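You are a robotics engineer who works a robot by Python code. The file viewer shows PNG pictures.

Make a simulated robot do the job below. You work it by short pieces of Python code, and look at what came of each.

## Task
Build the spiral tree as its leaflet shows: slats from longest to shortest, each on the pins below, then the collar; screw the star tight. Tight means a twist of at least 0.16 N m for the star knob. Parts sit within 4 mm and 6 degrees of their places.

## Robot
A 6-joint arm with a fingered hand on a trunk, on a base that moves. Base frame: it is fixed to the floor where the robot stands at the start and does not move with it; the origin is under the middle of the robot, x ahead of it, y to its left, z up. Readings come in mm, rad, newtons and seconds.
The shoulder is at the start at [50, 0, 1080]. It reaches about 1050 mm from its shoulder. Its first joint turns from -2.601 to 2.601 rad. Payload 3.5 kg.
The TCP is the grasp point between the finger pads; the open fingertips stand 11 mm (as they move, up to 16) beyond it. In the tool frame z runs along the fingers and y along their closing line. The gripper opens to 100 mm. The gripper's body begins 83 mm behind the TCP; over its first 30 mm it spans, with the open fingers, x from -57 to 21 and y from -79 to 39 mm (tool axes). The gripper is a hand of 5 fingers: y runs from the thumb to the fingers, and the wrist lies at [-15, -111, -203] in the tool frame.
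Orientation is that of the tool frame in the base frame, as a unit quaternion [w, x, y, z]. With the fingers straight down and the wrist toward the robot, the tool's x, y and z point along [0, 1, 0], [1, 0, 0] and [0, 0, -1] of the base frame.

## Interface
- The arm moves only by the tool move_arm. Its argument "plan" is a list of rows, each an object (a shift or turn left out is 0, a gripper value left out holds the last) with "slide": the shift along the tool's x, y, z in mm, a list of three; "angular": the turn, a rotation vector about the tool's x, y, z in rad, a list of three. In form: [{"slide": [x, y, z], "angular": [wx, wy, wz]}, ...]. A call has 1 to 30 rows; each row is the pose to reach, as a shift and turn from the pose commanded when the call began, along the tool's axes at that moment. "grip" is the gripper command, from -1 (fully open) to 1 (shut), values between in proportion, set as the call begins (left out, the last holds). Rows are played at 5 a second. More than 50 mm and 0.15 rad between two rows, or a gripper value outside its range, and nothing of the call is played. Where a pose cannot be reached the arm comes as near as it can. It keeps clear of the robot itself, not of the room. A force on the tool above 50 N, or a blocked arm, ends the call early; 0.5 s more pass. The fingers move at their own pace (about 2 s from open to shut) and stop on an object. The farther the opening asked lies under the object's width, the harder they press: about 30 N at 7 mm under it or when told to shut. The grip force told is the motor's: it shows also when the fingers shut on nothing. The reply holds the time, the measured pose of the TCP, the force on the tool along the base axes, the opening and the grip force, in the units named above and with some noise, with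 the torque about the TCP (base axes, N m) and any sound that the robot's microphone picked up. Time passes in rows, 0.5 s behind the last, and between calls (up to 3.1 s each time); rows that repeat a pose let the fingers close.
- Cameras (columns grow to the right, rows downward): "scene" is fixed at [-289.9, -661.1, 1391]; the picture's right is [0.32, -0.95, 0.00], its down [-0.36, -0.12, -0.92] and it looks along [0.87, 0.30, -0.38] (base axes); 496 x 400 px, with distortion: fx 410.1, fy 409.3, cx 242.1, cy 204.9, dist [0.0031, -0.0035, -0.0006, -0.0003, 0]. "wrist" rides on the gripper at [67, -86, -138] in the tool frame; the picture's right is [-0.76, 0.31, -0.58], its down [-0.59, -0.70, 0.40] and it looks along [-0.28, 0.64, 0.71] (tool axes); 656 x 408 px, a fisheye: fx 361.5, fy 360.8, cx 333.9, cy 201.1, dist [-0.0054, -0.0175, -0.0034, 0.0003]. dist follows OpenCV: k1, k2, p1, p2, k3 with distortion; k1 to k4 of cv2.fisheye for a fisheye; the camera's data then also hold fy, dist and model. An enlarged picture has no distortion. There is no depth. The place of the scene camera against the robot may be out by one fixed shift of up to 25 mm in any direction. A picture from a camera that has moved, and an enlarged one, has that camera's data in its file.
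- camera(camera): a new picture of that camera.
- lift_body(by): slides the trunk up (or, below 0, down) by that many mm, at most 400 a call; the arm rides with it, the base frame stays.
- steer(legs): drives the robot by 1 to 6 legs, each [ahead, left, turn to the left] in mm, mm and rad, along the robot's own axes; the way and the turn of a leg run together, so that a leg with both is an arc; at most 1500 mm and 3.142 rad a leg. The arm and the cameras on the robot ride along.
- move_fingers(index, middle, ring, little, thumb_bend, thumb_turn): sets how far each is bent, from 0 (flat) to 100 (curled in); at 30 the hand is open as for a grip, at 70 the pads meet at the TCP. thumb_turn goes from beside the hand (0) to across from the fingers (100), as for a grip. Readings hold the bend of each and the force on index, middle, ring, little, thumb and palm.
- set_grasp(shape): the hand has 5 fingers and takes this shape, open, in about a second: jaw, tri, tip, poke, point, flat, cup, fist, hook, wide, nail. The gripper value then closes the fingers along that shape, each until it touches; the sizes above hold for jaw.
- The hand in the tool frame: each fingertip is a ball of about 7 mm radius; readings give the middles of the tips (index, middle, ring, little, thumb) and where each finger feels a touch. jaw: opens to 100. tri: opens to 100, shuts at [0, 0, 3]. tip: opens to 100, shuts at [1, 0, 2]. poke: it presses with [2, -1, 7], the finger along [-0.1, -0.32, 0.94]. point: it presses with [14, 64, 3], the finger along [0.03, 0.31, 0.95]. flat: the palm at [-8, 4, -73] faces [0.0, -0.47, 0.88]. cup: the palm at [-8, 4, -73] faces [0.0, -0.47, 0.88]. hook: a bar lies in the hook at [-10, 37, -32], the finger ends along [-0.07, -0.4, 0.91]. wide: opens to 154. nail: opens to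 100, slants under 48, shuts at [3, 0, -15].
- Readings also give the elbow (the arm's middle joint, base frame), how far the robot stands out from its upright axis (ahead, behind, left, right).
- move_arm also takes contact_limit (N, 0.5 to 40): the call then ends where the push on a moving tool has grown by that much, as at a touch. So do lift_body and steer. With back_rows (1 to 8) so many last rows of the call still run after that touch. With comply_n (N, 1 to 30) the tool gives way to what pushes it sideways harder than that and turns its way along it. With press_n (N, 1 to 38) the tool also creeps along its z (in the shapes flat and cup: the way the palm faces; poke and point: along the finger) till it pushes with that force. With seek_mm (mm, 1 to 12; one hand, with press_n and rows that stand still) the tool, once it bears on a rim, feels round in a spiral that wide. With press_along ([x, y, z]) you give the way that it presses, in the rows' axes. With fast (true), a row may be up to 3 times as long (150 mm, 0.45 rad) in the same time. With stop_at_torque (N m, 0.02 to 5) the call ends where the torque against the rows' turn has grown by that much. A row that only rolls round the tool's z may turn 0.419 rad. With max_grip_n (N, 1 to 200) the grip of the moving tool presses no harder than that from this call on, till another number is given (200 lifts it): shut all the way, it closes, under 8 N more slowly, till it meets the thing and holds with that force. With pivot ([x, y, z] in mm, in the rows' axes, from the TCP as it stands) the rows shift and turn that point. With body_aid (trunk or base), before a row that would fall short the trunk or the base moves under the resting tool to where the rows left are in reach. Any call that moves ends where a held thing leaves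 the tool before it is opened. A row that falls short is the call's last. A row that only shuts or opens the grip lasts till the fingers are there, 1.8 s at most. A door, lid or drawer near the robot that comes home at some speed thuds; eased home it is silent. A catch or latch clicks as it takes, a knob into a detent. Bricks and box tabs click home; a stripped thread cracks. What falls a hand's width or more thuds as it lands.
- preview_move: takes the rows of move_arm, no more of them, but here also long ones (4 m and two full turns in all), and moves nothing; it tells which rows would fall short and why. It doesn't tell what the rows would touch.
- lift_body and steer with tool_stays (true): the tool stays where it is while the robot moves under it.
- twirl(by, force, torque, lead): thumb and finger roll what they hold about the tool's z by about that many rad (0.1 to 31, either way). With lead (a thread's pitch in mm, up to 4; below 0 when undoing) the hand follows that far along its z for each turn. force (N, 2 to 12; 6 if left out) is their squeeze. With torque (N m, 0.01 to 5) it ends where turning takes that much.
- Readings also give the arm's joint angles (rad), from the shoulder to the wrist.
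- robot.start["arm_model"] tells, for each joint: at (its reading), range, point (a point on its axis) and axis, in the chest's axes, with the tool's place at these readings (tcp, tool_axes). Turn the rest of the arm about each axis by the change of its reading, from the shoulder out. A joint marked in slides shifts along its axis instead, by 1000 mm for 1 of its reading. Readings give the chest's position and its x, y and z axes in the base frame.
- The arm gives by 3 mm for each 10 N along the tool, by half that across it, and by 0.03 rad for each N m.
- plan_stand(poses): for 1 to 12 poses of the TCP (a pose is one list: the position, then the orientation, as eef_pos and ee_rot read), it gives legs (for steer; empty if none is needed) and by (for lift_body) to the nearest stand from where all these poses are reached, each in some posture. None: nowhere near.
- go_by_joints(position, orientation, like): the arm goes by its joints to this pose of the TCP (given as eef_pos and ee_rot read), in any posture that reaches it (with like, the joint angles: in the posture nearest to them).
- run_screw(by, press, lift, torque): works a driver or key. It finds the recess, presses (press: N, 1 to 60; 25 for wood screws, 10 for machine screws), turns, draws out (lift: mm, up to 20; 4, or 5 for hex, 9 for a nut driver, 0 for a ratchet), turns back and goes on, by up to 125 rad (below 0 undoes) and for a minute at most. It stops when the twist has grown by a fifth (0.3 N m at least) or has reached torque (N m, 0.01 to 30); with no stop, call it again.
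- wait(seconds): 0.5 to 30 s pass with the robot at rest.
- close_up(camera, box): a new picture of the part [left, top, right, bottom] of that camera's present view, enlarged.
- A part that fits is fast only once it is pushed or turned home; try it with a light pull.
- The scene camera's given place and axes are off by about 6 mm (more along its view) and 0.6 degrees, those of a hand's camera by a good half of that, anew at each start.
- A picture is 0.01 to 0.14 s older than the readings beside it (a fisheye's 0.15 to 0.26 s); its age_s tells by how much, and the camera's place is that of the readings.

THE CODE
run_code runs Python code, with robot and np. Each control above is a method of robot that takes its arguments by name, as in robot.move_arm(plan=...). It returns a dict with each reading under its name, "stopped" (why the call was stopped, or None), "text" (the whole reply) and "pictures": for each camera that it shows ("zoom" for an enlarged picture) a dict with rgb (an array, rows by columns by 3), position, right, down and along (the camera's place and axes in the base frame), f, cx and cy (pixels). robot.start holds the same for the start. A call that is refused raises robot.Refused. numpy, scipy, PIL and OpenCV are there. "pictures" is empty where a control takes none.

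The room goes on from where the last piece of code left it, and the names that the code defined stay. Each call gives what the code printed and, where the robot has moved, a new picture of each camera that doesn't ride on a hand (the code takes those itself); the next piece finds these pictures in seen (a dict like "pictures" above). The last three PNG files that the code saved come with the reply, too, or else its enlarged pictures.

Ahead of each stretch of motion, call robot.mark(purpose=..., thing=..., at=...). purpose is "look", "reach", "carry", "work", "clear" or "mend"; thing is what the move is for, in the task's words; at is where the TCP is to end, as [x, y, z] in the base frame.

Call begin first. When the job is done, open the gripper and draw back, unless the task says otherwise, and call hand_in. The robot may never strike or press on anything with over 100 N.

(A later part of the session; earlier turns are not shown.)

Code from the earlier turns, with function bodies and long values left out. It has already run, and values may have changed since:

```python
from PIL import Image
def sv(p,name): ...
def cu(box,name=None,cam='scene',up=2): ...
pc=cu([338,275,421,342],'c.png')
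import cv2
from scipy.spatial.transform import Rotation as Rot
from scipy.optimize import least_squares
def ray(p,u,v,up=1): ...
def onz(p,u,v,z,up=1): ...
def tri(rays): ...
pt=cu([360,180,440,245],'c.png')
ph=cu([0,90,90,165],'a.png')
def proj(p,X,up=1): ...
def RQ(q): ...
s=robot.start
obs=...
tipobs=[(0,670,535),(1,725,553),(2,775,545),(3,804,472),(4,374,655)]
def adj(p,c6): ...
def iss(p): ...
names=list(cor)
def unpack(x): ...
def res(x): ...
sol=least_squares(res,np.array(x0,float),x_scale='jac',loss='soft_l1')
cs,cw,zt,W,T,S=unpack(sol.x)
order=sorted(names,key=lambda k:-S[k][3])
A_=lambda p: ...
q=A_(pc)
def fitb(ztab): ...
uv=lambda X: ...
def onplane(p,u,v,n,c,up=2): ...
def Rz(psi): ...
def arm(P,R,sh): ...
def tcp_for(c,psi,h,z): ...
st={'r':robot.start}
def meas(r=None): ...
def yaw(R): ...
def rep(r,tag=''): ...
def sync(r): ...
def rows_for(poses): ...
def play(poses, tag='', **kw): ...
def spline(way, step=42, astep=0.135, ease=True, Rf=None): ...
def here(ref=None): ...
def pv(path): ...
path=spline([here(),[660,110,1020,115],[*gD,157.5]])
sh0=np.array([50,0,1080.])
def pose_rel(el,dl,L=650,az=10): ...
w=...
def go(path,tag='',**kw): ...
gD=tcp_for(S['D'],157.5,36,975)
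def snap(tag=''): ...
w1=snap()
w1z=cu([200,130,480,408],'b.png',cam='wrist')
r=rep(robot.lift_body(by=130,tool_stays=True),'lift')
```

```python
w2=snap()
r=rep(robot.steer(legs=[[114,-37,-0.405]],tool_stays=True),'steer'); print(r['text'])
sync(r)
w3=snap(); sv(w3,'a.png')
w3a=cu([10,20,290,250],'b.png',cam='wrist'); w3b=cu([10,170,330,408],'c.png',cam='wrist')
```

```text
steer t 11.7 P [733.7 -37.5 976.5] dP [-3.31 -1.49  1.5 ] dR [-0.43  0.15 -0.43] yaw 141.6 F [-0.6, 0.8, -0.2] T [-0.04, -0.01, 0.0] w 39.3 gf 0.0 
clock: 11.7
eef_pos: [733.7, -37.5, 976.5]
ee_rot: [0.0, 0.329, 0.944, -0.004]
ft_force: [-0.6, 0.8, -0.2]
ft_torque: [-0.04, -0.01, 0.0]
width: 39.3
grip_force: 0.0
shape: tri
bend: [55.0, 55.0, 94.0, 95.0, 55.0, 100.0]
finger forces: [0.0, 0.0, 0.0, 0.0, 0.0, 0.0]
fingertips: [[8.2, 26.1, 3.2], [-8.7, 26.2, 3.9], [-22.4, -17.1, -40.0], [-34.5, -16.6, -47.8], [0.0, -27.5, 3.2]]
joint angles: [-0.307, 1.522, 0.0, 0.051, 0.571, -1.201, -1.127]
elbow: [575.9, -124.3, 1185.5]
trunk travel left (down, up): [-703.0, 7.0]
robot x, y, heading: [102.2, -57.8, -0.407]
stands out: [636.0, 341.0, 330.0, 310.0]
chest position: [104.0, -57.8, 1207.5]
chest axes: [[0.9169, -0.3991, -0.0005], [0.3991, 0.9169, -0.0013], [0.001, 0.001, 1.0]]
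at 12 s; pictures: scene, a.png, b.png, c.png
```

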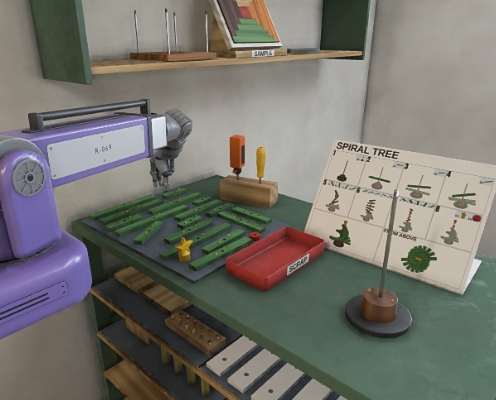

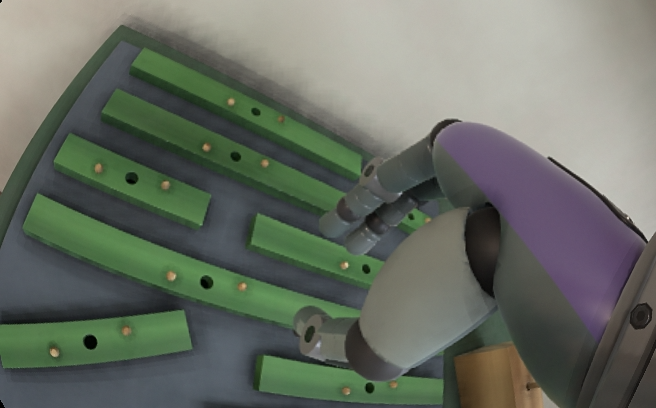

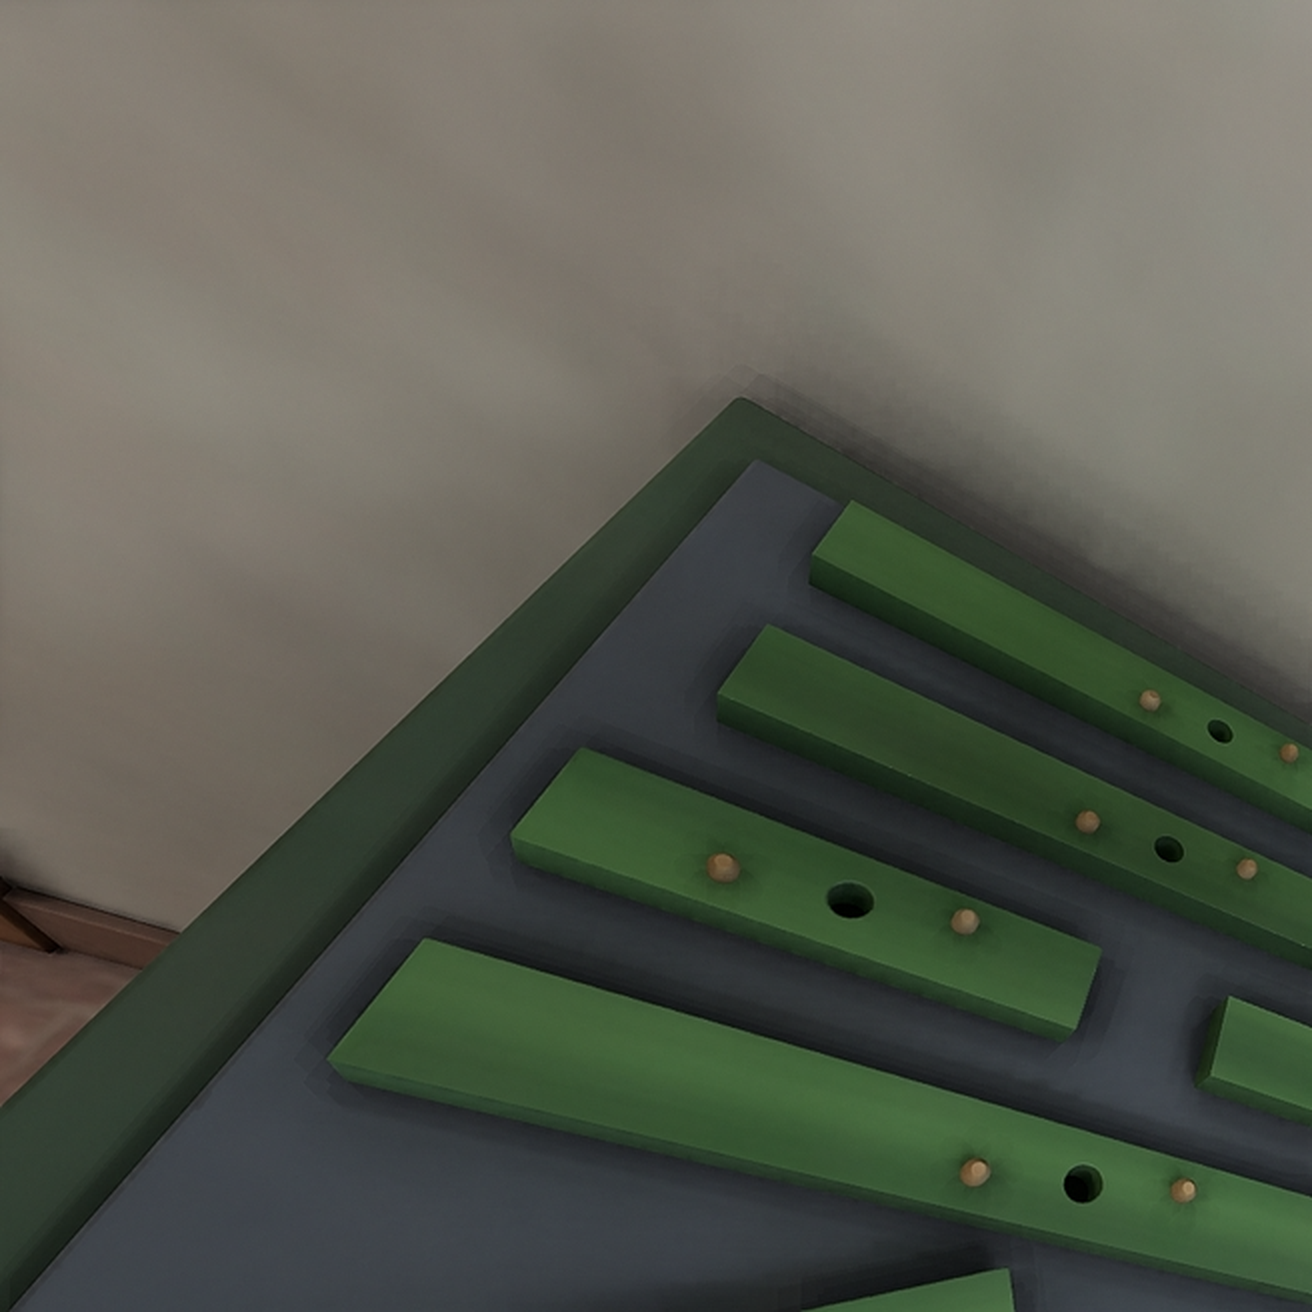

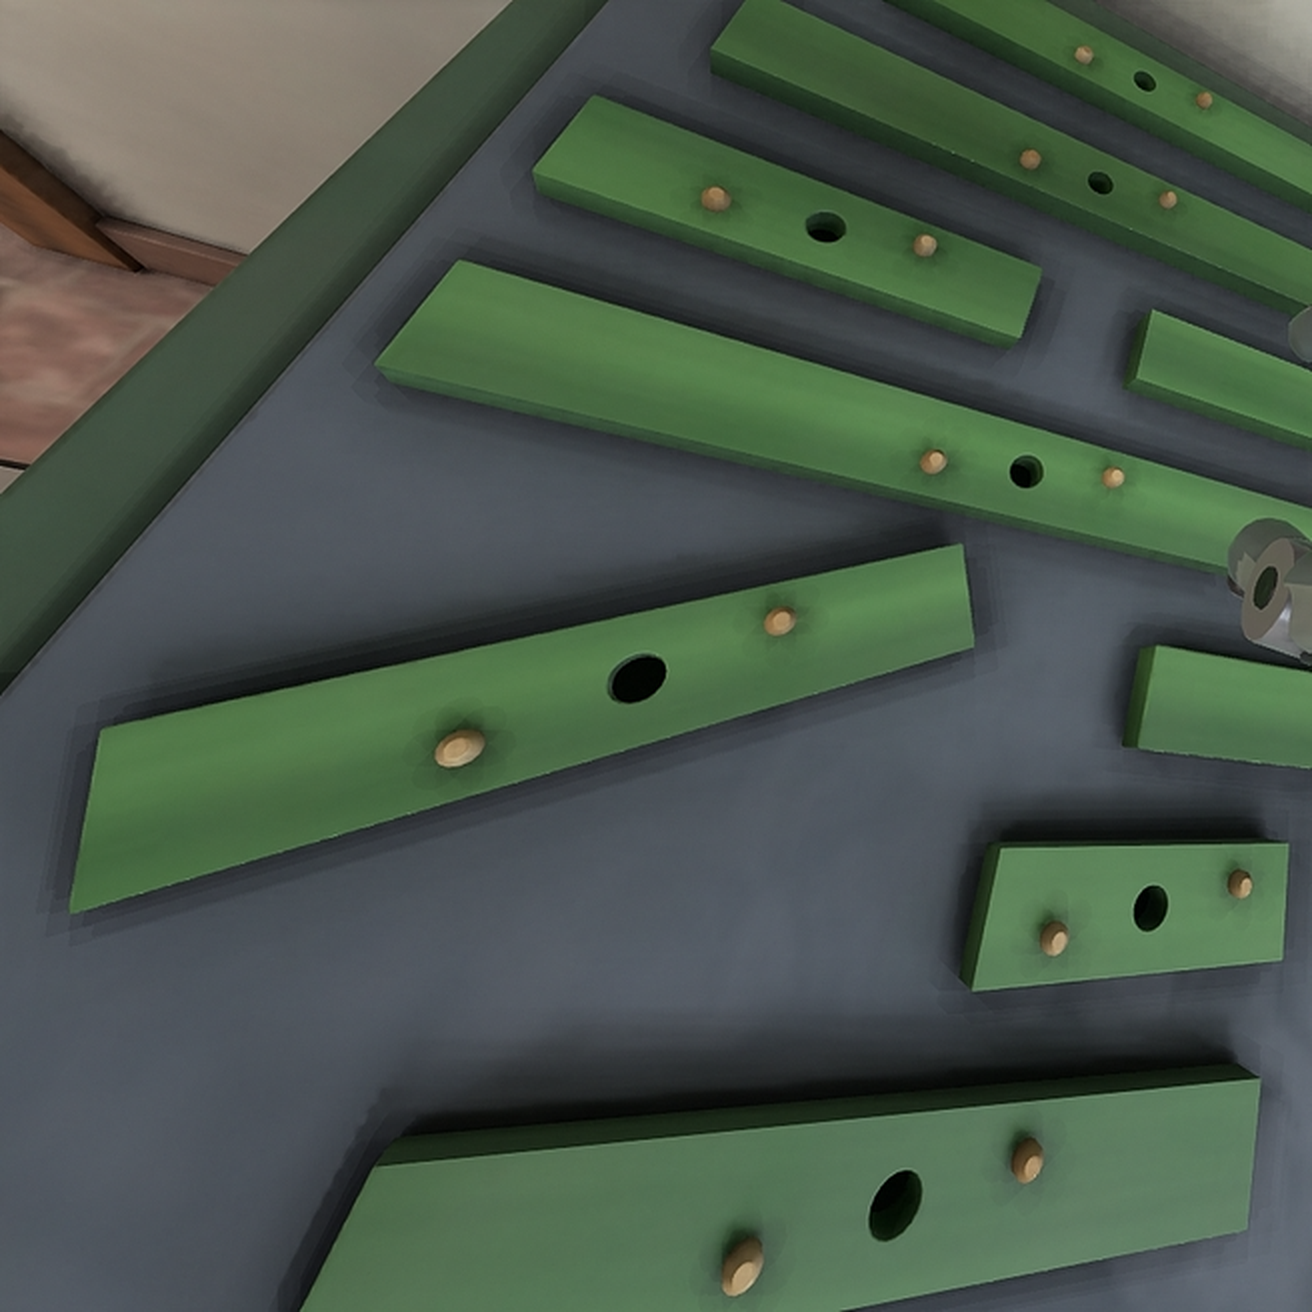

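```python
obs+=[('A',0,0,0,w3a,1220,731),('B',0,0,0,w3a,1169,849),('C',0,0,0,w3a,850,900),('D',0,0,0,w3a,1083,1184),
('A',-1,1,0,w3a,852,500),('A',-1,-1,0,w3a,811,553),('A',-1,-1,1,w3a,809,583),('B',-1,1,0,w3a,769,624),('B',-1,-1,0,w3a,718,693),('B',-1,-1,1,w3a,718,720),
('C',-1,1,0,w3a,580,747),('C',-1,-1,0,w3a,511,833),('C',1,1,0,w3a,1102,948),('C',1,-1,0,w3a,1076,1031),('C',-1,-1,1,w3a,517,858),
('D',-1,1,0,w3a,426,938),('D',-1,-1,0,w3a,328,1059),('G',-1,1,0,w3a,1228,996),('G',-1,-1,0,w3a,1211,1075),
('D',0,0,0,w3b,1026,471),('E',0,0,0,w3b,637,678),('K',0,0,0,w3b,1150,908),('L',0,0,0,w3b,895,1205),
('E',-1,1,0,w3b,101,730),('E',-1,-1,0,w3b,70,914),('E',1,1,0,w3b,963,544),('E',1,-1,0,w3b,974,647),
('K',-1,1,0,w3b,1001,848),('K',-1,-1,0,w3b,973,991),('K',1,1,0,w3b,1288,843),('K',1,-1,0,w3b,1282,959),
('L',-1,1,0,w3b,375,1166),('L',1,1,0,w3b,1260,1078),('L',1,-1,0,w3b,1247,1229),('L',1,1,1,w3b,1238,1064),('I',-1,1,0,w3b,1156,646),('I',-1,-1,0,w3b,1139,748),
('D',0,0,0,w1z,98,680),('B',0,0,0,w1z,234,158),('G',0,0,0,w1z,754,608),('F',0,0,0,w1z,931,397),('I',0,0,0,w1z,779,1151),
('G',-1,1,0,w1z,327,387),('G',-1,-1,0,w1z,296,511),('I',-1,1,0,w1z,330,994),('I',-1,-1,0,w1z,295,1181),('I',1,-1,0,w1z,1120,1269),('I',1,1,0,w1z,1109,1132),('A',1,1,0,w1z,738,159)]
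def poseid(p): return tuple(np.round(p['position'],1))
pids=sorted({poseid(o[4]) for o in obs if not iss(o[4])}); print(pids)
NS=15+4*len(names)
def res2(x):
    cs,cw,zt,W,T,S=unpack(x); out=[]; cache={}
    dp={k:x[NS+6*i:NS+6*i+6] for i,k in enumerate(pids)}
    for k,sx,sy,lo,p,u,v in obs:
        if id(p) not in cache: cache[id(p)]=adj(p,cs if iss(p) else cw+dp[poseid(p)])
        X,Y,th,L=S[k]; c,s_=np.cos(th),np.sin(th)
        P=[X+c*sx*L/2-s_*sy*W/2,Y+s_*sx*L/2+c*sy*W/2,zt-lo*T]
        out+=list((proj(cache[id(p)],P,2)-[u,v])/1.2)
    q=adj(ph,cs); s=robot.start
    for i,u,v in tipobs:
        out+=list((proj(q,np.array(s['eef_pos'])+RQ(s['ee_rot']).apply(s['fingertips'][i]),2)-[u,v])/8)
    out+=list(cs[:3]/14)+list(cs[3:]/0.008)+list(cw[:3]/2.5)+list(cw[3:]/0.005)
    for d in dp.values(): out+=list(d[:3]/0.3)+list(d[3:]/0.002)
    return np.array(out)
sol=least_squares(res2,np.r_[sol.x[:NS],np.zeros(6*len(pids))],x_scale='jac',loss='soft_l1')
cs,cw,zt,W,T,S=unpack(sol.x)
cov=np.linalg.inv(sol.jac.T@sol.jac); sd=np.sqrt(np.diag(cov))
print(cs[:3],np.degrees(cs[3:]),cw[:3],np.degrees(cw[3:]),zt,W,T,np.std(sol.fun)); print(sd[:15])
for i in range(len(pids)): d=sol.x[NS+6*i:NS+6*i+6]; print(d[:3],np.degrees(d[3:]))
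for k in order: print(k,S[k][:2],round(np.degrees(S[k][2]),1),round(S[k][3],1))
P,R=meas()
for t in st['r']['fingertips']: print(proj(A_(w3b),P+R.apply(t),2))
wf=cu([280,190,400,370],'a.png',cam='wrist')
for t in st['r']['fingertips']: print(proj(A_(wf),P+R.apply(t),2), wf['f']*2*7/np.linalg.norm(P+R.apply(t)-wf['position']))
```

```text
[(np.float64(485.4), np.float64(271.9), np.float64(1258.9)), (np.float64(629.7), np.float64(-62.7), np.float64(1116.7)), (np.float64(630.7), np.float64(-60.8), np.float64(1115.5))]
[-12.24  -7.72  -0.47] [-0.1  -0.06  0.09] [-2.2  -0.36  5.64] [-0.03 -0.08  0.12] 881.5978459379783 25.298159477903706 11.115145200621091 0.7842132798912637
[5.34 1.52 6.05 0.   0.   0.   1.15 1.47 1.5  0.   0.   0.   1.29 0.13 0.15]
[ 0.1  -0.01 -0.11] [-0.01  0.03  0.02]
[-0.    0.54  0.13] [-0.08 -0.01 -0.06]
[-0.13 -0.49  0.01] [ 0.09 -0.03  0.06]
D [704.99 -19.34] -22.4 259.9
M [ 622.53 -204.75] -22.4 248.2
A [765.99 126.47] -22.2 236.8
B [740.9   78.15] -22.3 224.7
G [846.28 -21.98] -22.2 213.0
O [ 577.5  -294.68] -24.9 201.0
I [ 818.31 -120.66] -22.3 188.3
P [ 775.73 -276.41] 65.4 176.9
L [ 665.31 -158.31] -22.4 164.8
N [ 640.86 -275.54] -20.0 152.0
Q [ 830.62 -291.92] 67.8 140.9
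E [622.67 -51.53] 2.7 128.7
C [658.08  55.  ] -22.4 116.7
J [ 838.75 -183.09] -22.6 104.5
F [928.18  26.9 ] -24.4 93.0
K [ 724.09 -132.37] -19.4 81.4
H [892.91 -96.1 ] -21.3 70.4
[1310.    337.54]
[1361.97  378.05]
[1510.29  539.71]
[1595.   564.8]
[1255.19  568.96]
[577.49 243.02] 88.69522806181712
[736.82 367.2 ] 85.8415403029048
[1191.53  862.79] 112.84087434394517
[1451.23  939.7 ] 110.76296871328366
[409.47 952.48] 100.6522898137013
at 12 s; pictures: a.png
```

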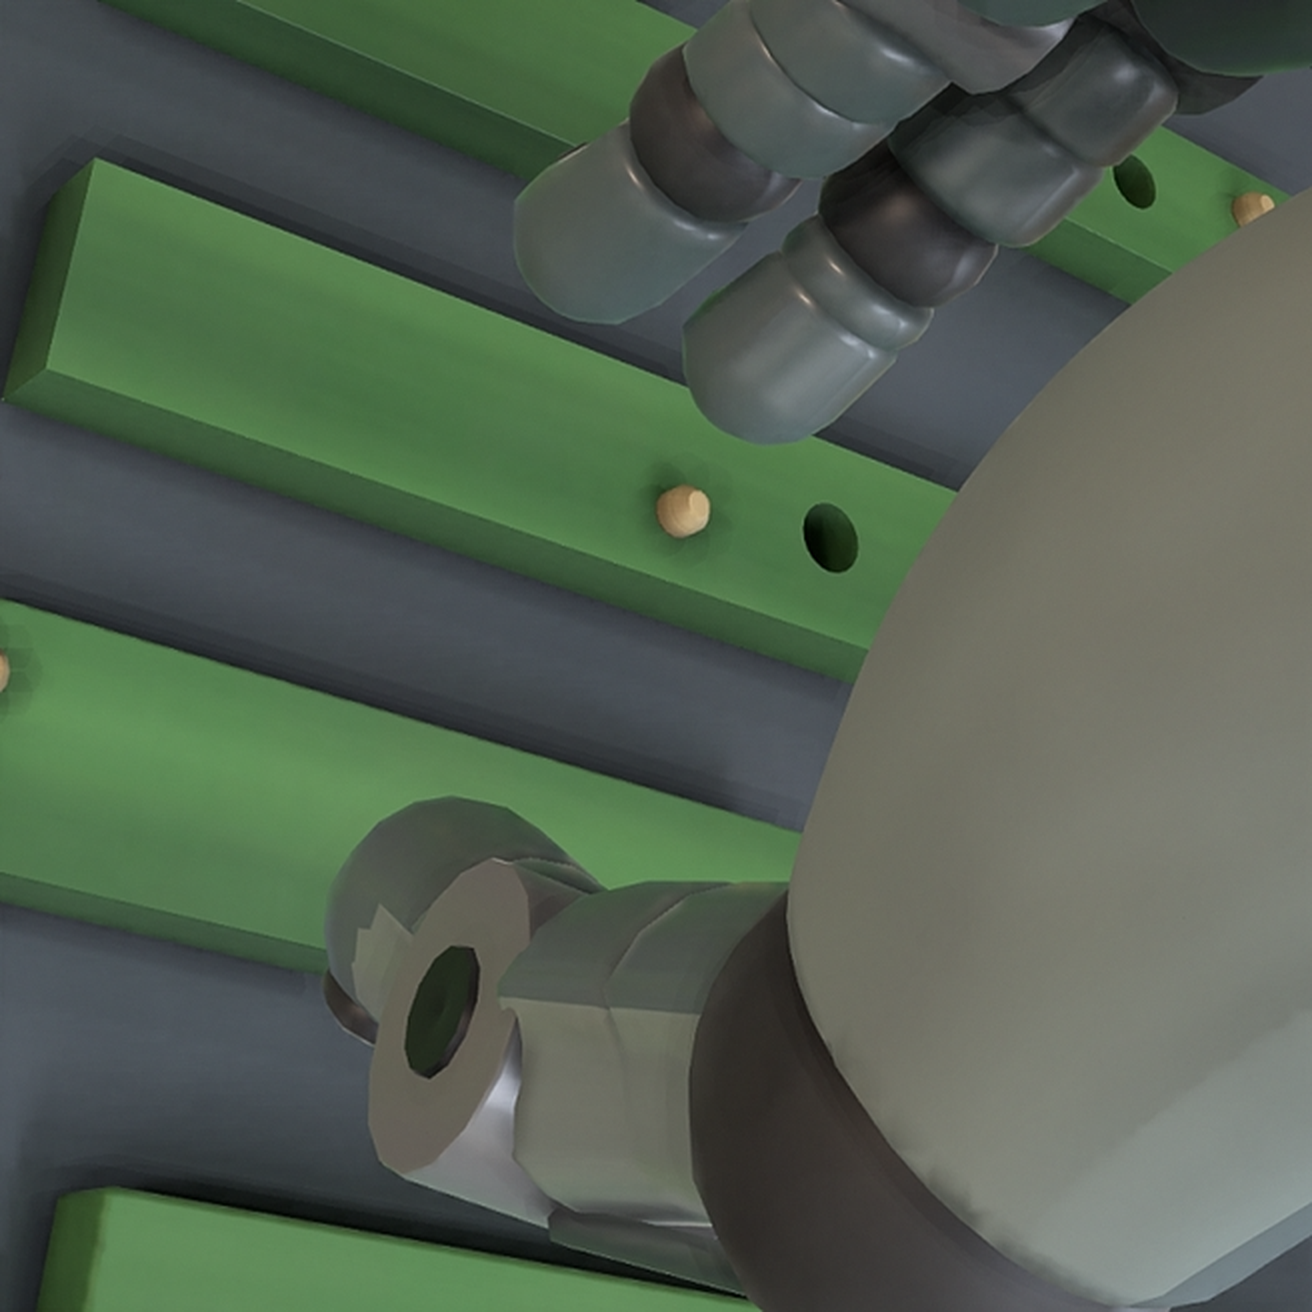

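```python
g=tcp_for(S['D'],157.6,36,903)
robot.mark(purpose='reach',thing='longest slat',at=[g[0],g[1],882.])
r=go(spline([here(),[g[0],g[1],925,156],[*g,157.6]],step=30,astep=0.12)+[(g,Rz(157.6))])
w4=snap(); sv(w4,'a.png'); w4z=cu([170,150,400,380],'b.png',cam='wrist')
print(proj(A_(w4z),[*S['D'][:2],zt],2))
s4=cu([125,165,195,222],'c.png')
P,R=meas()
for t in r['fingertips']: print(proj(A_(s4),P+R.apply(t),2))
```

```text
t 14.0 P [739.5 -32.8 904.8] dP [1.22 0.26 1.8 ] dR [ 0.13  0.09 -0.09] yaw 157.5 F [-0.2, -0.4, 0.0] T [0.03, 0.02, 0.01] w 39.3 gf 0.1 
[526.82 478.07]
[434.01 576.81]
[493.58 558.22]
[649.45 408.22]
[687.94 360.74]
[613.45 627.88]
at 14 s; pictures: scene, a.png, b.png, c.png
```

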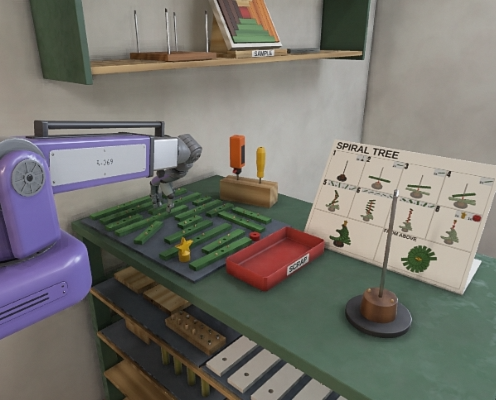

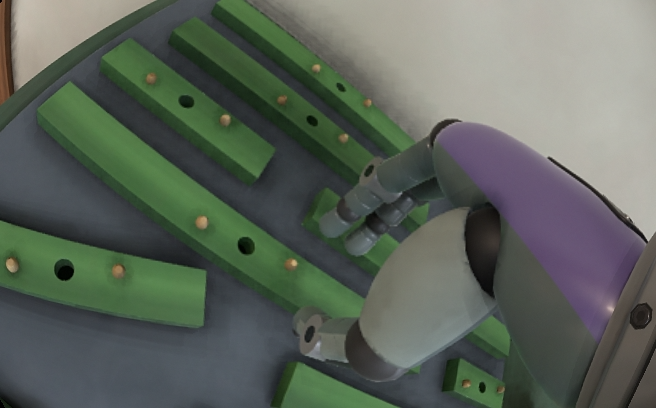

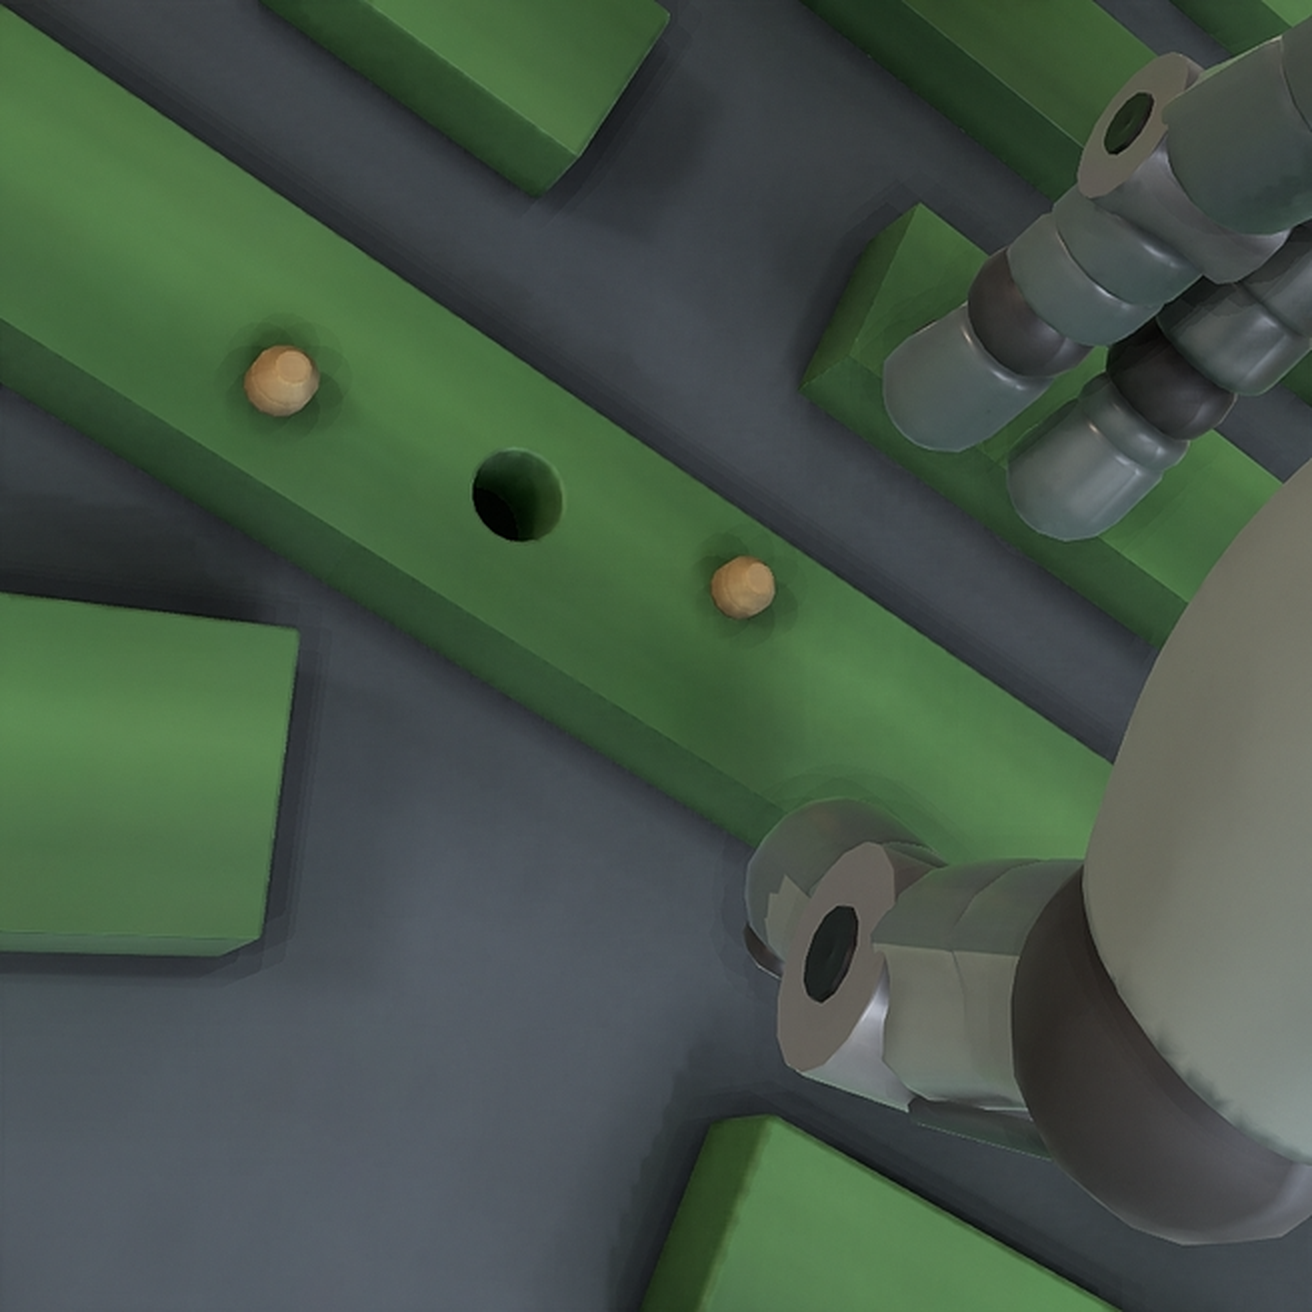

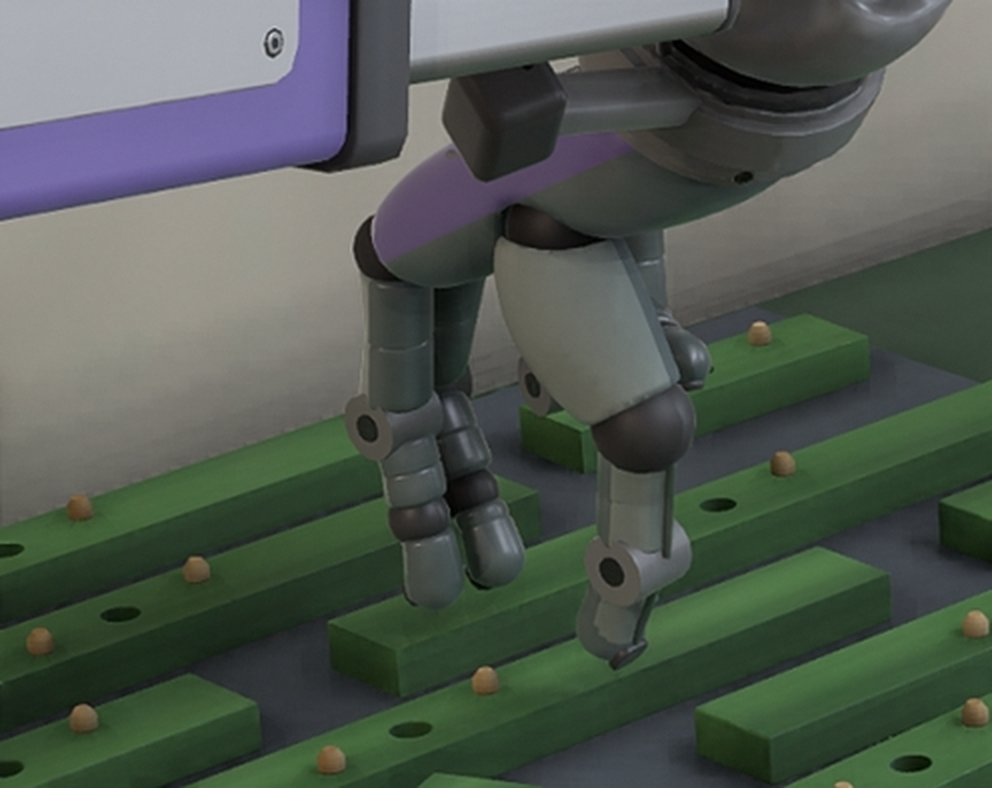

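```python
obs+=[('D',0,0,0,w4z,518,495),('E',1,1,0,w4z,299,630),('E',1,-1,0,w4z,260,938),('C',1,1,0,w4z,669,17),('C',1,-1,0,w4z,578,154),('G',-1,1,0,w4z,920,204),('G',-1,-1,0,w4z,851,356),('G',-1,-1,1,w4z,801,387),('I',-1,1,0,w4z,775,1116),
('D',0,0,0,s4,409,729),('G',0,0,0,s4,717,504),('B',0,0,0,s4,120,614),('I',0,0,0,s4,911,763),('D',1,1,0,s4,822,547),('D',1,-1,0,s4,889,572)]
P4,R4=meas(); ft4=np.array(st['r']['fingertips'])
tips=[(ph,np.array(s['eef_pos'])+RQ(s['ee_rot']).apply(s['fingertips'][i]),u,v,8) for i,u,v in tipobs]
tips+=[(s4,P4+R4.apply(ft4[i]),u,v,5) for i,u,v in [(0,433,578),(1,494,558),(4,610,628)]]
tips+=[(w4z,P4+R4.apply(ft4[i]),u,v,12) for i,u,v in [(0,946,390),(1,1069,480),(4,836,890)]]
def BA():
    global sol,cs,cw,zt,W,T,S,pids
    pids=sorted({poseid(o[4]) for o in obs if not iss(o[4])})
    def res3(x):
        cs,cw,zt,W,T,S=unpack(x); out=[]; cache={}
        dp={k:x[NS+6*i:NS+6*i+6] for i,k in enumerate(pids)}
        for k,sx,sy,lo,p,u,v in obs:
            if id(p) not in cache: cache[id(p)]=adj(p,cs if iss(p) else cw+dp[poseid(p)])
            X,Y,th,L=S[k]; c,s_=np.cos(th),np.sin(th)
            P=[X+c*sx*L/2-s_*sy*W/2,Y+s_*sx*L/2+c*sy*W/2,zt-lo*T]
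            out+=list((proj(cache[id(p)],P,2)-[u,v])/1.2)
        for p,X,u,v,sg in tips: out+=list((proj(adj(p,cs if iss(p) else cw),X,2)-[u,v])/sg)
        out+=list(cs[:3]/14)+list(cs[3:]/0.008)+list(cw[:3]/[2,2,3])+list(cw[3:]/0.005)
        for d in dp.values(): out+=list(d[:3]/0.6)+list(d[3:]/0.002)
        return np.array(out)
    sol=least_squares(res3,np.r_[sol.x[:NS],np.zeros(6*len(pids))],x_scale='jac',loss='soft_l1')
    cs,cw,zt,W,T,S=unpack(sol.x)
    sd=np.sqrt(np.diag(np.linalg.inv(sol.jac.T@sol.jac)))
    print(cs[:3],np.degrees(cs[3:]),cw[:3],np.degrees(cw[3:]),zt,W,T,np.std(sol.fun)); print(sd[:15])
    for i in range(len(pids)): d=sol.x[NS+6*i:NS+6*i+6]; print(np.array(pids[i]),d[:3],np.degrees(d[3:]))
BA()
for k in order: print(k,S[k][:2],round(np.degrees(S[k][2]),1),round(S[k][3],1))
X=onz(A_(w4z),518,495,zt,2); print(X,R4.inv().apply(X-P4))
for p,X,u,v,sg in tips: print(proj(A_(p),X,2)-[u,v])
```

```text
[-12.67  -7.67  -0.96] [-0.1  -0.03  0.1 ] [-1.95 -1.15  5.95] [-0.03 -0.07  0.17] 881.4911457562173 25.327799165707866 11.119442205270905 8.326390920765483
[4.03 1.03 3.53 0.   0.   0.   0.61 0.73 1.16 0.   0.   0.   0.66 0.09 0.14]
[ 485.4  271.9 1258.9] [ 0.08  0.18 -0.4 ] [-0.04  0.   -0.01]
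[ 629.7  -62.7 1116.7] [0.05 1.45 0.03] [-0.08 -0.04 -0.06]
[ 630.7  -60.8 1115.5] [-0.21 -0.15 -0.05] [-0.01 -0.04  0.03]
[ 645.3  -88.5 1042.3] [ 0.16 -0.44  0.7 ] [0.08 0.12 0.07]
D [705.23 -19.29] -22.5 260.0
M [ 622.66 -204.84] -22.4 248.3
A [766.36 126.45] -22.3 236.8
B [741.23  78.18] -22.3 224.7
G [846.54 -22.06] -22.2 213.1
O [ 577.55 -294.8 ] -24.9 201.1
I [ 818.53 -120.79] -22.4 188.3
P [ 775.9 -276.6] 65.4 176.9
L [ 665.49 -158.38] -22.4 164.8
N [ 640.96 -275.68] -20.0 152.1
Q [ 830.82 -292.18] 67.8 141.0
E [622.92 -51.58] 2.6 128.8
C [658.35  54.98] -22.5 116.8
J [ 839.02 -183.3 ] -22.6 104.5
F [928.51  26.68] -24.5 93.0
K [ 724.29 -132.45] -19.4 81.4
H [893.27 -96.3 ] -21.3 70.4
[704.6  -20.27 881.49] [36.99 -1.81 23.39]
[-0.37  2.99]
[0.36 4.25]
[-0.34  1.15]
[-5.21  4.13]
[-7.67 -1.79]
[-0.03 -1.1 ]
[-1.49  0.31]
[ 2.45 -0.08]
[  2.16 -13.64]
[ -4.68 -12.56]
[-6.24  3.6 ]
at 14 s; pictures: none, as the robot has not moved
```

```python
rs=np.abs(sol.fun[:2*len(obs)]).reshape(-1,2).max(1)
print([(obs[i][:4],obs[i][5:],round(rs[i])) for i in np.where(rs>5)[0]])
obs=[o for o,e in zip(obs,rs) if e<=8]
g=tcp_for([704.8,-19.9],157.55,36,0)+np.array([-1.0,0.2,0])
path=[(np.array([g[0],g[1],z]),Rz(157.55)) for z in (897,891,886,883,881,879,877.5,876)]
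r=play(path,contact_limit=3)
print(r['text'])
```

```text
[(('I', 0, 0, 0), (911, 763), 138)]
 t 16.1 P [737.6 -33.  881.3] dP [0.53 0.45 5.3 ] dR [ 0.02  0.11 -0.04] yaw 157.5 F [-0.1, -0.5, 1.6] T [-0.04, 0.04, -0.01] w 38.7 gf 0.0 STOP stopped in row 8: the force on the tool changed by as much as was asked; the commanded pose now lies on the row's line, as far along as the tool got
clock: 16.1
eef_pos: [737.6, -33.0, 881.3]
ee_rot: [-0.001, 0.195, 0.981, 0.0]
ft_force: [-0.1, -0.5, 1.6]
ft_torque: [-0.04, 0.04, -0.01]
width: 38.7
grip_force: 0.0
shape: tri
bend: [55.0, 55.0, 94.0, 95.0, 55.0, 100.0]
finger forces: [0.0, 0.0, 0.0, 0.0, 1.9, 0.0]
fingertips: [[8.2, 26.1, 3.2], [-8.7, 26.2, 3.9], [-22.4, -17.1, -40.0], [-34.5, -16.6, -47.8], [0.0, -27.5, 3.2]]
touch: [-, -, -, -, [4.7, -29.6, 12.3]]
joint angles: [-0.297, 1.356, 0.0, 0.096, 0.661, -1.232, -1.478]
elbow: [612.6, -136.0, 1101.8]
joints allow a turn about the tool's z of: [3.84, -1.745]
trunk travel left (down, up): [-703.0, 7.0]
robot x, y, heading: [102.1, -57.7, -0.407]
stands out: [635.0, 341.0, 337.0, 310.0]
chest position: [103.8, -58.0, 1207.5]
chest axes: [[0.917, -0.3989, -0.0005], [0.3989, 0.917, -0.0011], [0.0009, 0.0008, 1.0]]
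stopped in row 8: the force on the tool changed by as much as was asked; the commanded pose now lies on the row's line, as far along as the tool got
at 16 s; pictures: scene
```

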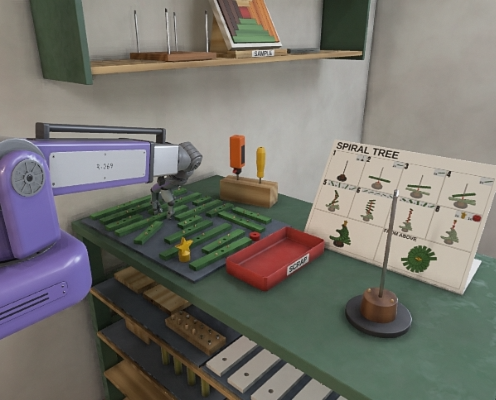

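```python
r=play([(st['P']+[0,0,0.3],st['R'])],grip=1,max_grip_n=20)
print(r['text'])
w5=snap(); sv(w5,'a.png'); w5z=cu([170,150,400,380],'b.png',cam='wrist'); s5=cu([125,175,195,232],'c.png')
```

```text
t 17.5 P [737.6 -33.  880.8] dP [ 0.   0.  -0.8] dR [ 0.11 -0.02 -0.  ] yaw 157.5 F [-0.6, -0.1, 0.7] T [0.0, 0.01, 0.01] w 23.8 gf 19.6 
clock: 17.5
eef_pos: [737.6, -33.0, 880.8]
ee_rot: [-0.001, 0.195, 0.981, 0.001]
ft_force: [-0.6, -0.1, 0.7]
ft_torque: [0.0, 0.01, 0.01]
width: 23.8
grip_force: 19.6
shape: tri
bend: [63.0, 62.0, 95.0, 97.0, 61.0, 100.0]
finger forces: [6.7, 7.2, 0.0, 0.0, 14.5, 0.1]
fingertips: [[8.4, 18.2, 3.7], [-7.9, 17.4, 3.2], [-23.0, -18.0, -43.5], [-32.8, -17.8, -50.9], [0.2, -17.8, 2.0]]
touch: [[7.8, 13.0, 2.9], [-8.8, 13.1, 3.0], -, -, [-0.5, -12.6, 2.0]]
joint angles: [-0.295, 1.356, 0.0, 0.096, 0.663, -1.232, -1.478]
elbow: [612.6, -136.0, 1101.8]
joints allow a turn about the tool's z of: [3.84, -1.745]
trunk travel left (down, up): [-703.0, 7.0]
robot x, y, heading: [102.1, -57.7, -0.407]
stands out: [635.0, 341.0, 331.0, 310.0]
chest position: [104.0, -58.0, 1207.4]
chest axes: [[0.917, -0.3989, -0.0007], [0.3989, 0.917, -0.0011], [0.001, 0.0007, 1.0]]
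at 17 s; pictures: scene, a.png, b.png, c.png
```

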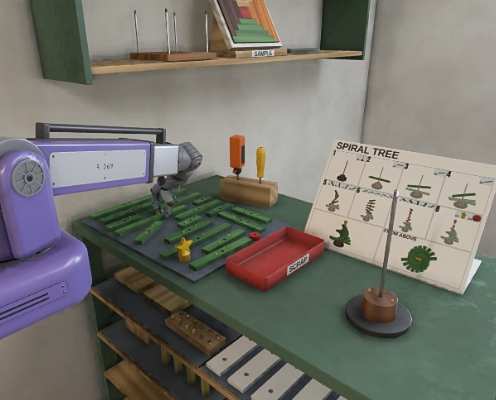

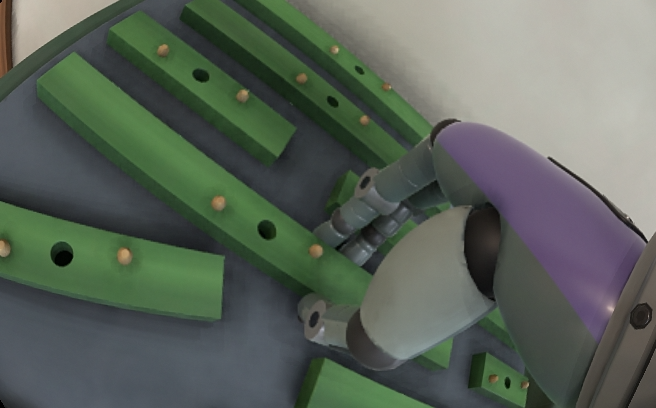

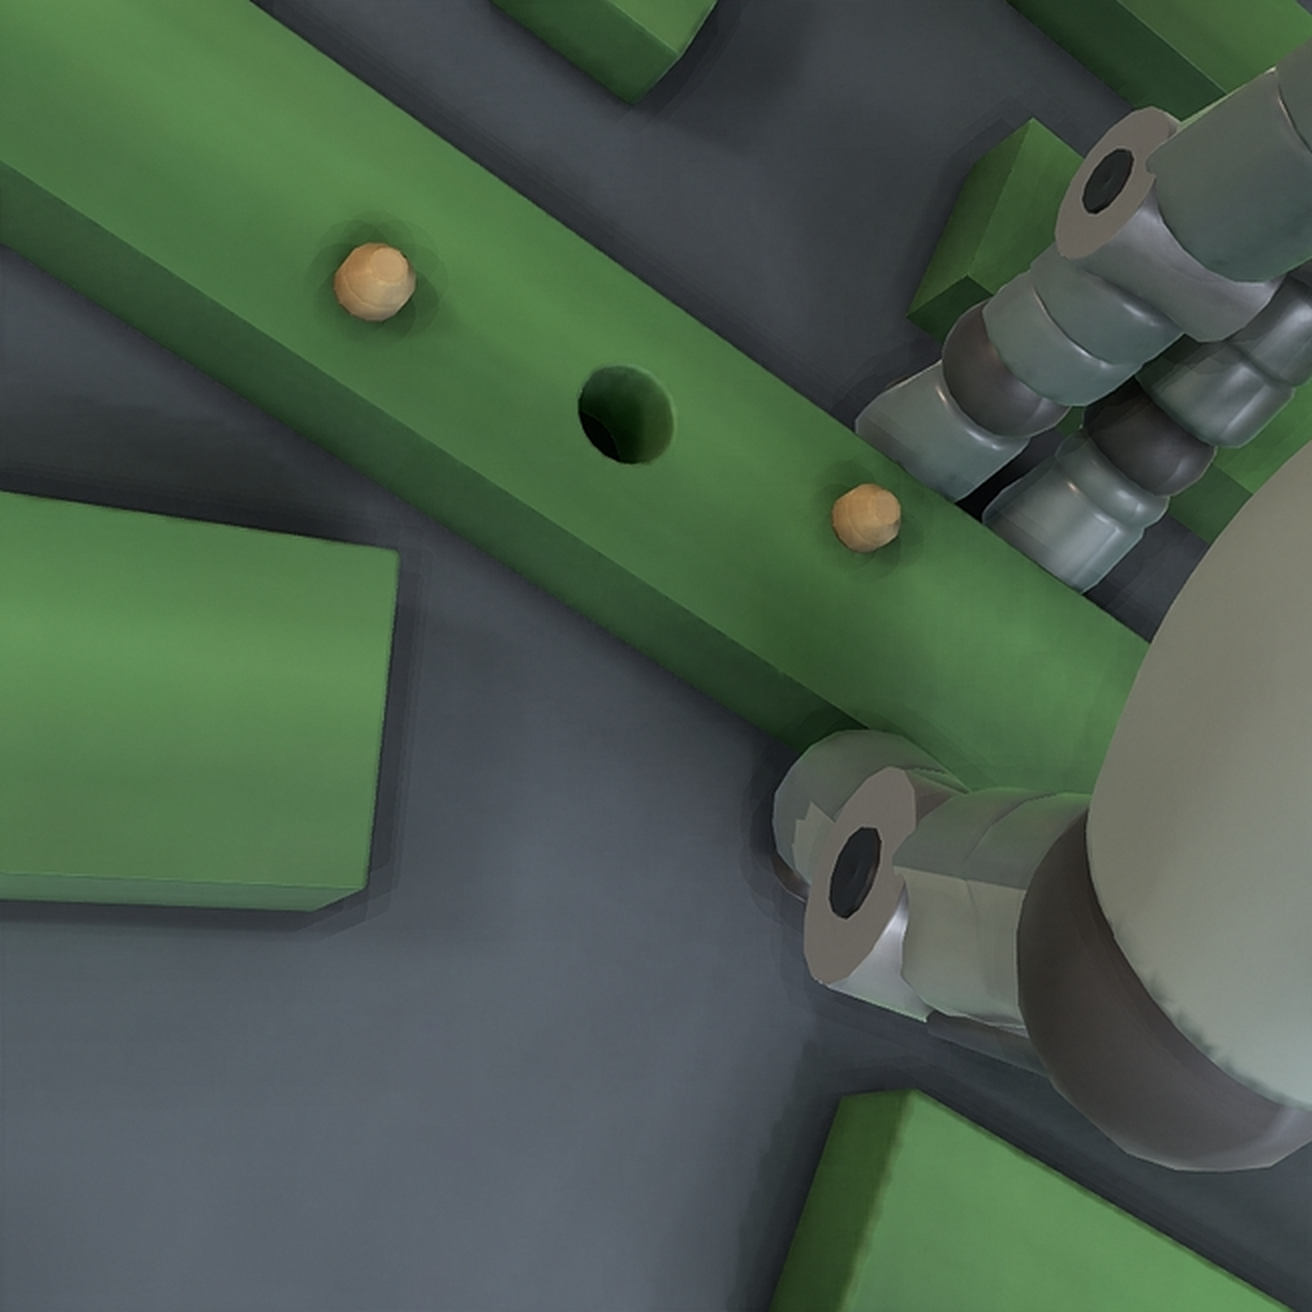

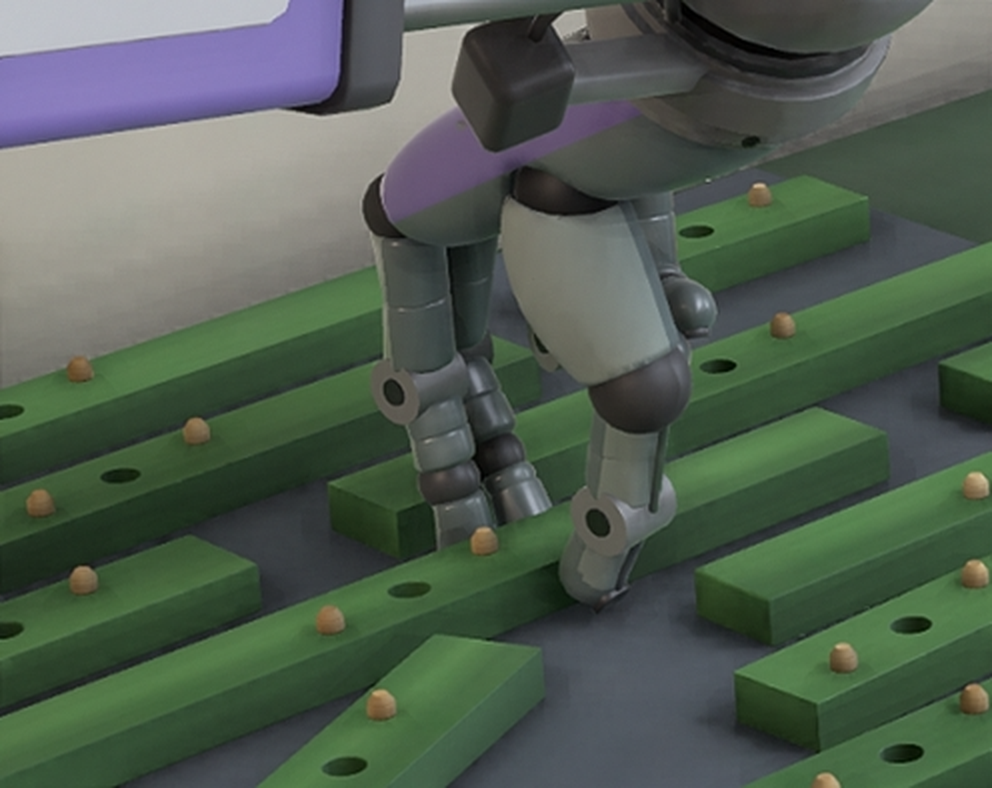

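```python
from scipy.ndimage import map_coordinates, gaussian_filter
def projn(p,X):
    X=np.atleast_2d(X); d=X-p['position']; c=np.stack([d@p['right'],d@p['down'],d@p['along']],1)
    q=c[:,:2]/c[:,2:]
    if p.get('model')=='fisheye': q=cv2.fisheye.distortPoints(q.reshape(-1,1,2),np.eye(3),np.array(p['dist'],float))[:,0]
    return q*[p['f'],p.get('fy',p['f'])]+[p['cx'],p['cy']]
def prep(p):
    im=np.asarray(p['rgb']).astype(float)
    return np.stack([gaussian_filter(np.log(im[...,c]+12),0.7) for c in range(3)],-1)
def edge_search(img,uv,n,rng,thr=0.012):
    t=np.arange(-rng,rng+0.01,0.25); tg=np.stack([-n[:,1],n[:,0]],1); prof=0
    for o in (-1,0,1):
        pts=uv[:,None,:]+t[None,:,None]*n[:,None,:]+o*tg[:,None,:]
        prof=prof+np.stack([map_coordinates(img[...,c],[pts[...,1],pts[...,0]],order=1,mode='nearest') for c in range(3)],-1)/3
    gr=np.linalg.norm(prof[:,4:]-prof[:,:-4],axis=2); tt=t[2:-2]
    sc=np.minimum(gr,0.1)**0.5*np.exp(-0.5*(tt/(rng*0.9))**2)+gr*0.3
    i=sc.argmax(1); out=np.zeros(len(uv)); ok=np.zeros(len(uv),bool)
    for j in range(len(uv)):
        a=i[j]
        while a+1<len(tt) and gr[j,a+1]>gr[j,a]: a+=1
        while a>0 and gr[j,a-1]>gr[j,a]: a-=1
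        if 2<=a<len(tt)-2 and gr[j,a]>thr:
            w_=np.maximum(gr[j,a-2:a+3]-0.7*gr[j,a],0); out[j]=(w_*tt[a-2:a+3]).sum()/w_.sum(); ok[j]=True
    H,Wd=img.shape[:2]; ok&=(uv[:,0]>3)&(uv[:,0]<Wd-4)&(uv[:,1]>3)&(uv[:,1]<H-4)
    return out,ok
def toolcam(p,cwx=None):
    # wrist picture with the camera placed in the tool frame (exact mount + fitted error)
    q=dict(p); q['position']=CAMP.copy(); q['right'],q['down'],q['along']=CAMB.T
    return adj(q,cw if cwx is None else cwx)
Ps=[];Bs=[]
for p,(P,R) in [(w4,(P4,R4)),(w5,meas()),(w,meas(robot.start))]:
    Ps.append(R.inv().apply(p['position']-P)); Bs.append(R.inv().as_matrix()@np.array([p['right'],p['down'],p['along']]).T)
print(np.array(Ps)); CAMP=np.mean(Ps,0); CAMB=Rot.from_matrix(np.array(Bs)).mean().as_matrix(); print(CAMB.T.round(4).tolist())
def campose(p):
    # tool pose from the camera's data (finer than ee_rot)
    R=Rot.from_matrix(np.array([p['right'],p['down'],p['along']]).T@CAMB.T); return np.array(p['position'])-R.apply(CAMP),R
def slat_edges(L,Wd,Td,rh,xmin=-22):
    # slat frame = tool-like: z down, origin at hole centre on top. returns pts, tangents, label
    E=[]
    for x in np.arange(xmin,L/2-1,2.0):
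        E+=[([x,Wd/2,0],[1,0,0],0),([x,-Wd/2,0],[1,0,0],1),([x,-Wd/2,Td],[1,0,0],2)]
    for y in np.linspace(-Wd/2+2,Wd/2-2,14): E.append(([L/2,y,0],[0,1,0],3))
    for a in np.linspace(0,2*np.pi,48,endpoint=False): E.append(([rh*np.cos(a),rh*np.sin(a),0],[-np.sin(a),np.cos(a),0],4))
    return np.array([e[0] for e in E],float),np.array([e[1] for e in E],float),np.array([e[2] for e in E])
def fit_slat(pics,L,x0,prior,dims=(25.4,11.1,4.5),free=False,rngs=(10,6,4,2.5,2.5),draw=None,xmin=-20,prior0=None):
    imgs=[prep(p) for p in pics]; x=np.r_[x0,dims,L].astype(float); xp=x.copy()
    if prior0 is not None: xp[:6]=prior0
    sg=np.r_[prior,([1,1,1,3] if free else [1e-3]*4)]
    base=slat_edges(L,*dims,xmin=xmin); lab=base[2]
    def world(x):
        Pm=base[0].copy(); m=lab<3; Pm[m,1]*=x[6]/dims[0]; Pm[lab==2,2]=x[7]; Pm[lab==3,0]=x[9]/2; Pm[lab==4]*=x[8]/dims[2]
        R=Rot.from_rotvec(np.radians(x[3:6])); return R.apply(Pm)+x[:3],R.apply(base[1])
    for rng in rngs:
        X,Tg=world(x); M=[]
        for p,img in zip(pics,imgs):
            uv_=projn(p,X); tg=projn(p,X+0.1*Tg)-uv_; tg/=np.linalg.norm(tg,axis=1)[:,None]; n=np.stack([-tg[:,1],tg[:,0]],1)
            d,ok=edge_search(img,uv_,n,rng*max(1,p['f']/1000)); M.append((uv_+d[:,None]*n,n,ok))
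        def r_(x):
            X,_=world(x); return np.concatenate([(((projn(p,X)-m)*n).sum(1)*np.where(lab==1,0.5,1))[ok]/0.4 for p,(m,n,ok) in zip(pics,M)])
        def rr(x):
            e=r_(x); return np.r_[np.sign(e)*np.sqrt(np.log1p(e**2)),(x-xp)/sg]
        so=least_squares(rr,x,x_scale=np.minimum(sg,1)); x=so.x
    e=r_(x); labs=np.concatenate([lab[ok] for m,n,ok in M])
    q={int(l):(int((labs==l).sum()),round(float(np.mean(np.abs(e[labs==l])<2)),2)) for l in np.unique(labs)}
    if draw:
        p=pics[0]; im=cv2.resize(np.asarray(p['rgb']).astype('uint8'),None,fx=1.5,fy=1.5,interpolation=cv2.INTER_CUBIC)
        for u,v in (projn(p,world(x)[0])+0.5)*1.5-0.5: cv2.circle(im,(int(round(u)),int(round(v))),1,(255,0,0),-1)
        Image.fromarray(im).save(draw)
    return x,q
w5w=cu([30,40,340,330],cam='wrist')
P,R=campose(w5w); print(P)
X=onz(A_(w5z),627,414,zt,2); h0=R.inv().apply(X-P); print(h0)
x,q=fit_slat([toolcam(w5w),toolcam(w5z)],260,[*h0,0,0,0],[3,3,0.01,0.01,0.01,3],free=True,draw='a.png'); print(x,q)
x,q=fit_slat([toolcam(w5w),toolcam(w5z)],x[9],x[:6],[3,3,3,3,3,3],dims=x[6:9]); print(x,q)
q_=A_(pc); q=q_
for ztab in (864,866):
    f=fitb(ztab); print(f.x,np.std(f.fun))
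    o,d=ray(A_(pt),450,122,2)
    X,e=tri([(o,d),(np.array([f.x[0],f.x[1],0.]),np.array([0,0,1.]))]); print('rod top',X,e)
    a,b=[onz(q,u,v,ztab+f.x[4]+1,2) for u,v in [(376,188),(643,310)]]; d=b-a; print(a,b,np.linalg.norm(d),np.degrees(np.arctan2(d[1],d[0])))
```

```text
Traceback (most recent call last):
  File "code20", line 32, in <module>
    Ps.append(R.inv().apply(p['position']-P)); Bs.append(R.inv().as_matrix()@np.array([p['right'],p['down'],p['along']]).T)
                            ~^^^^^^^^^^^^
TypeError: string indices must be integers, not 'str'
at 17 s; pictures: none, as the robot has not moved
```

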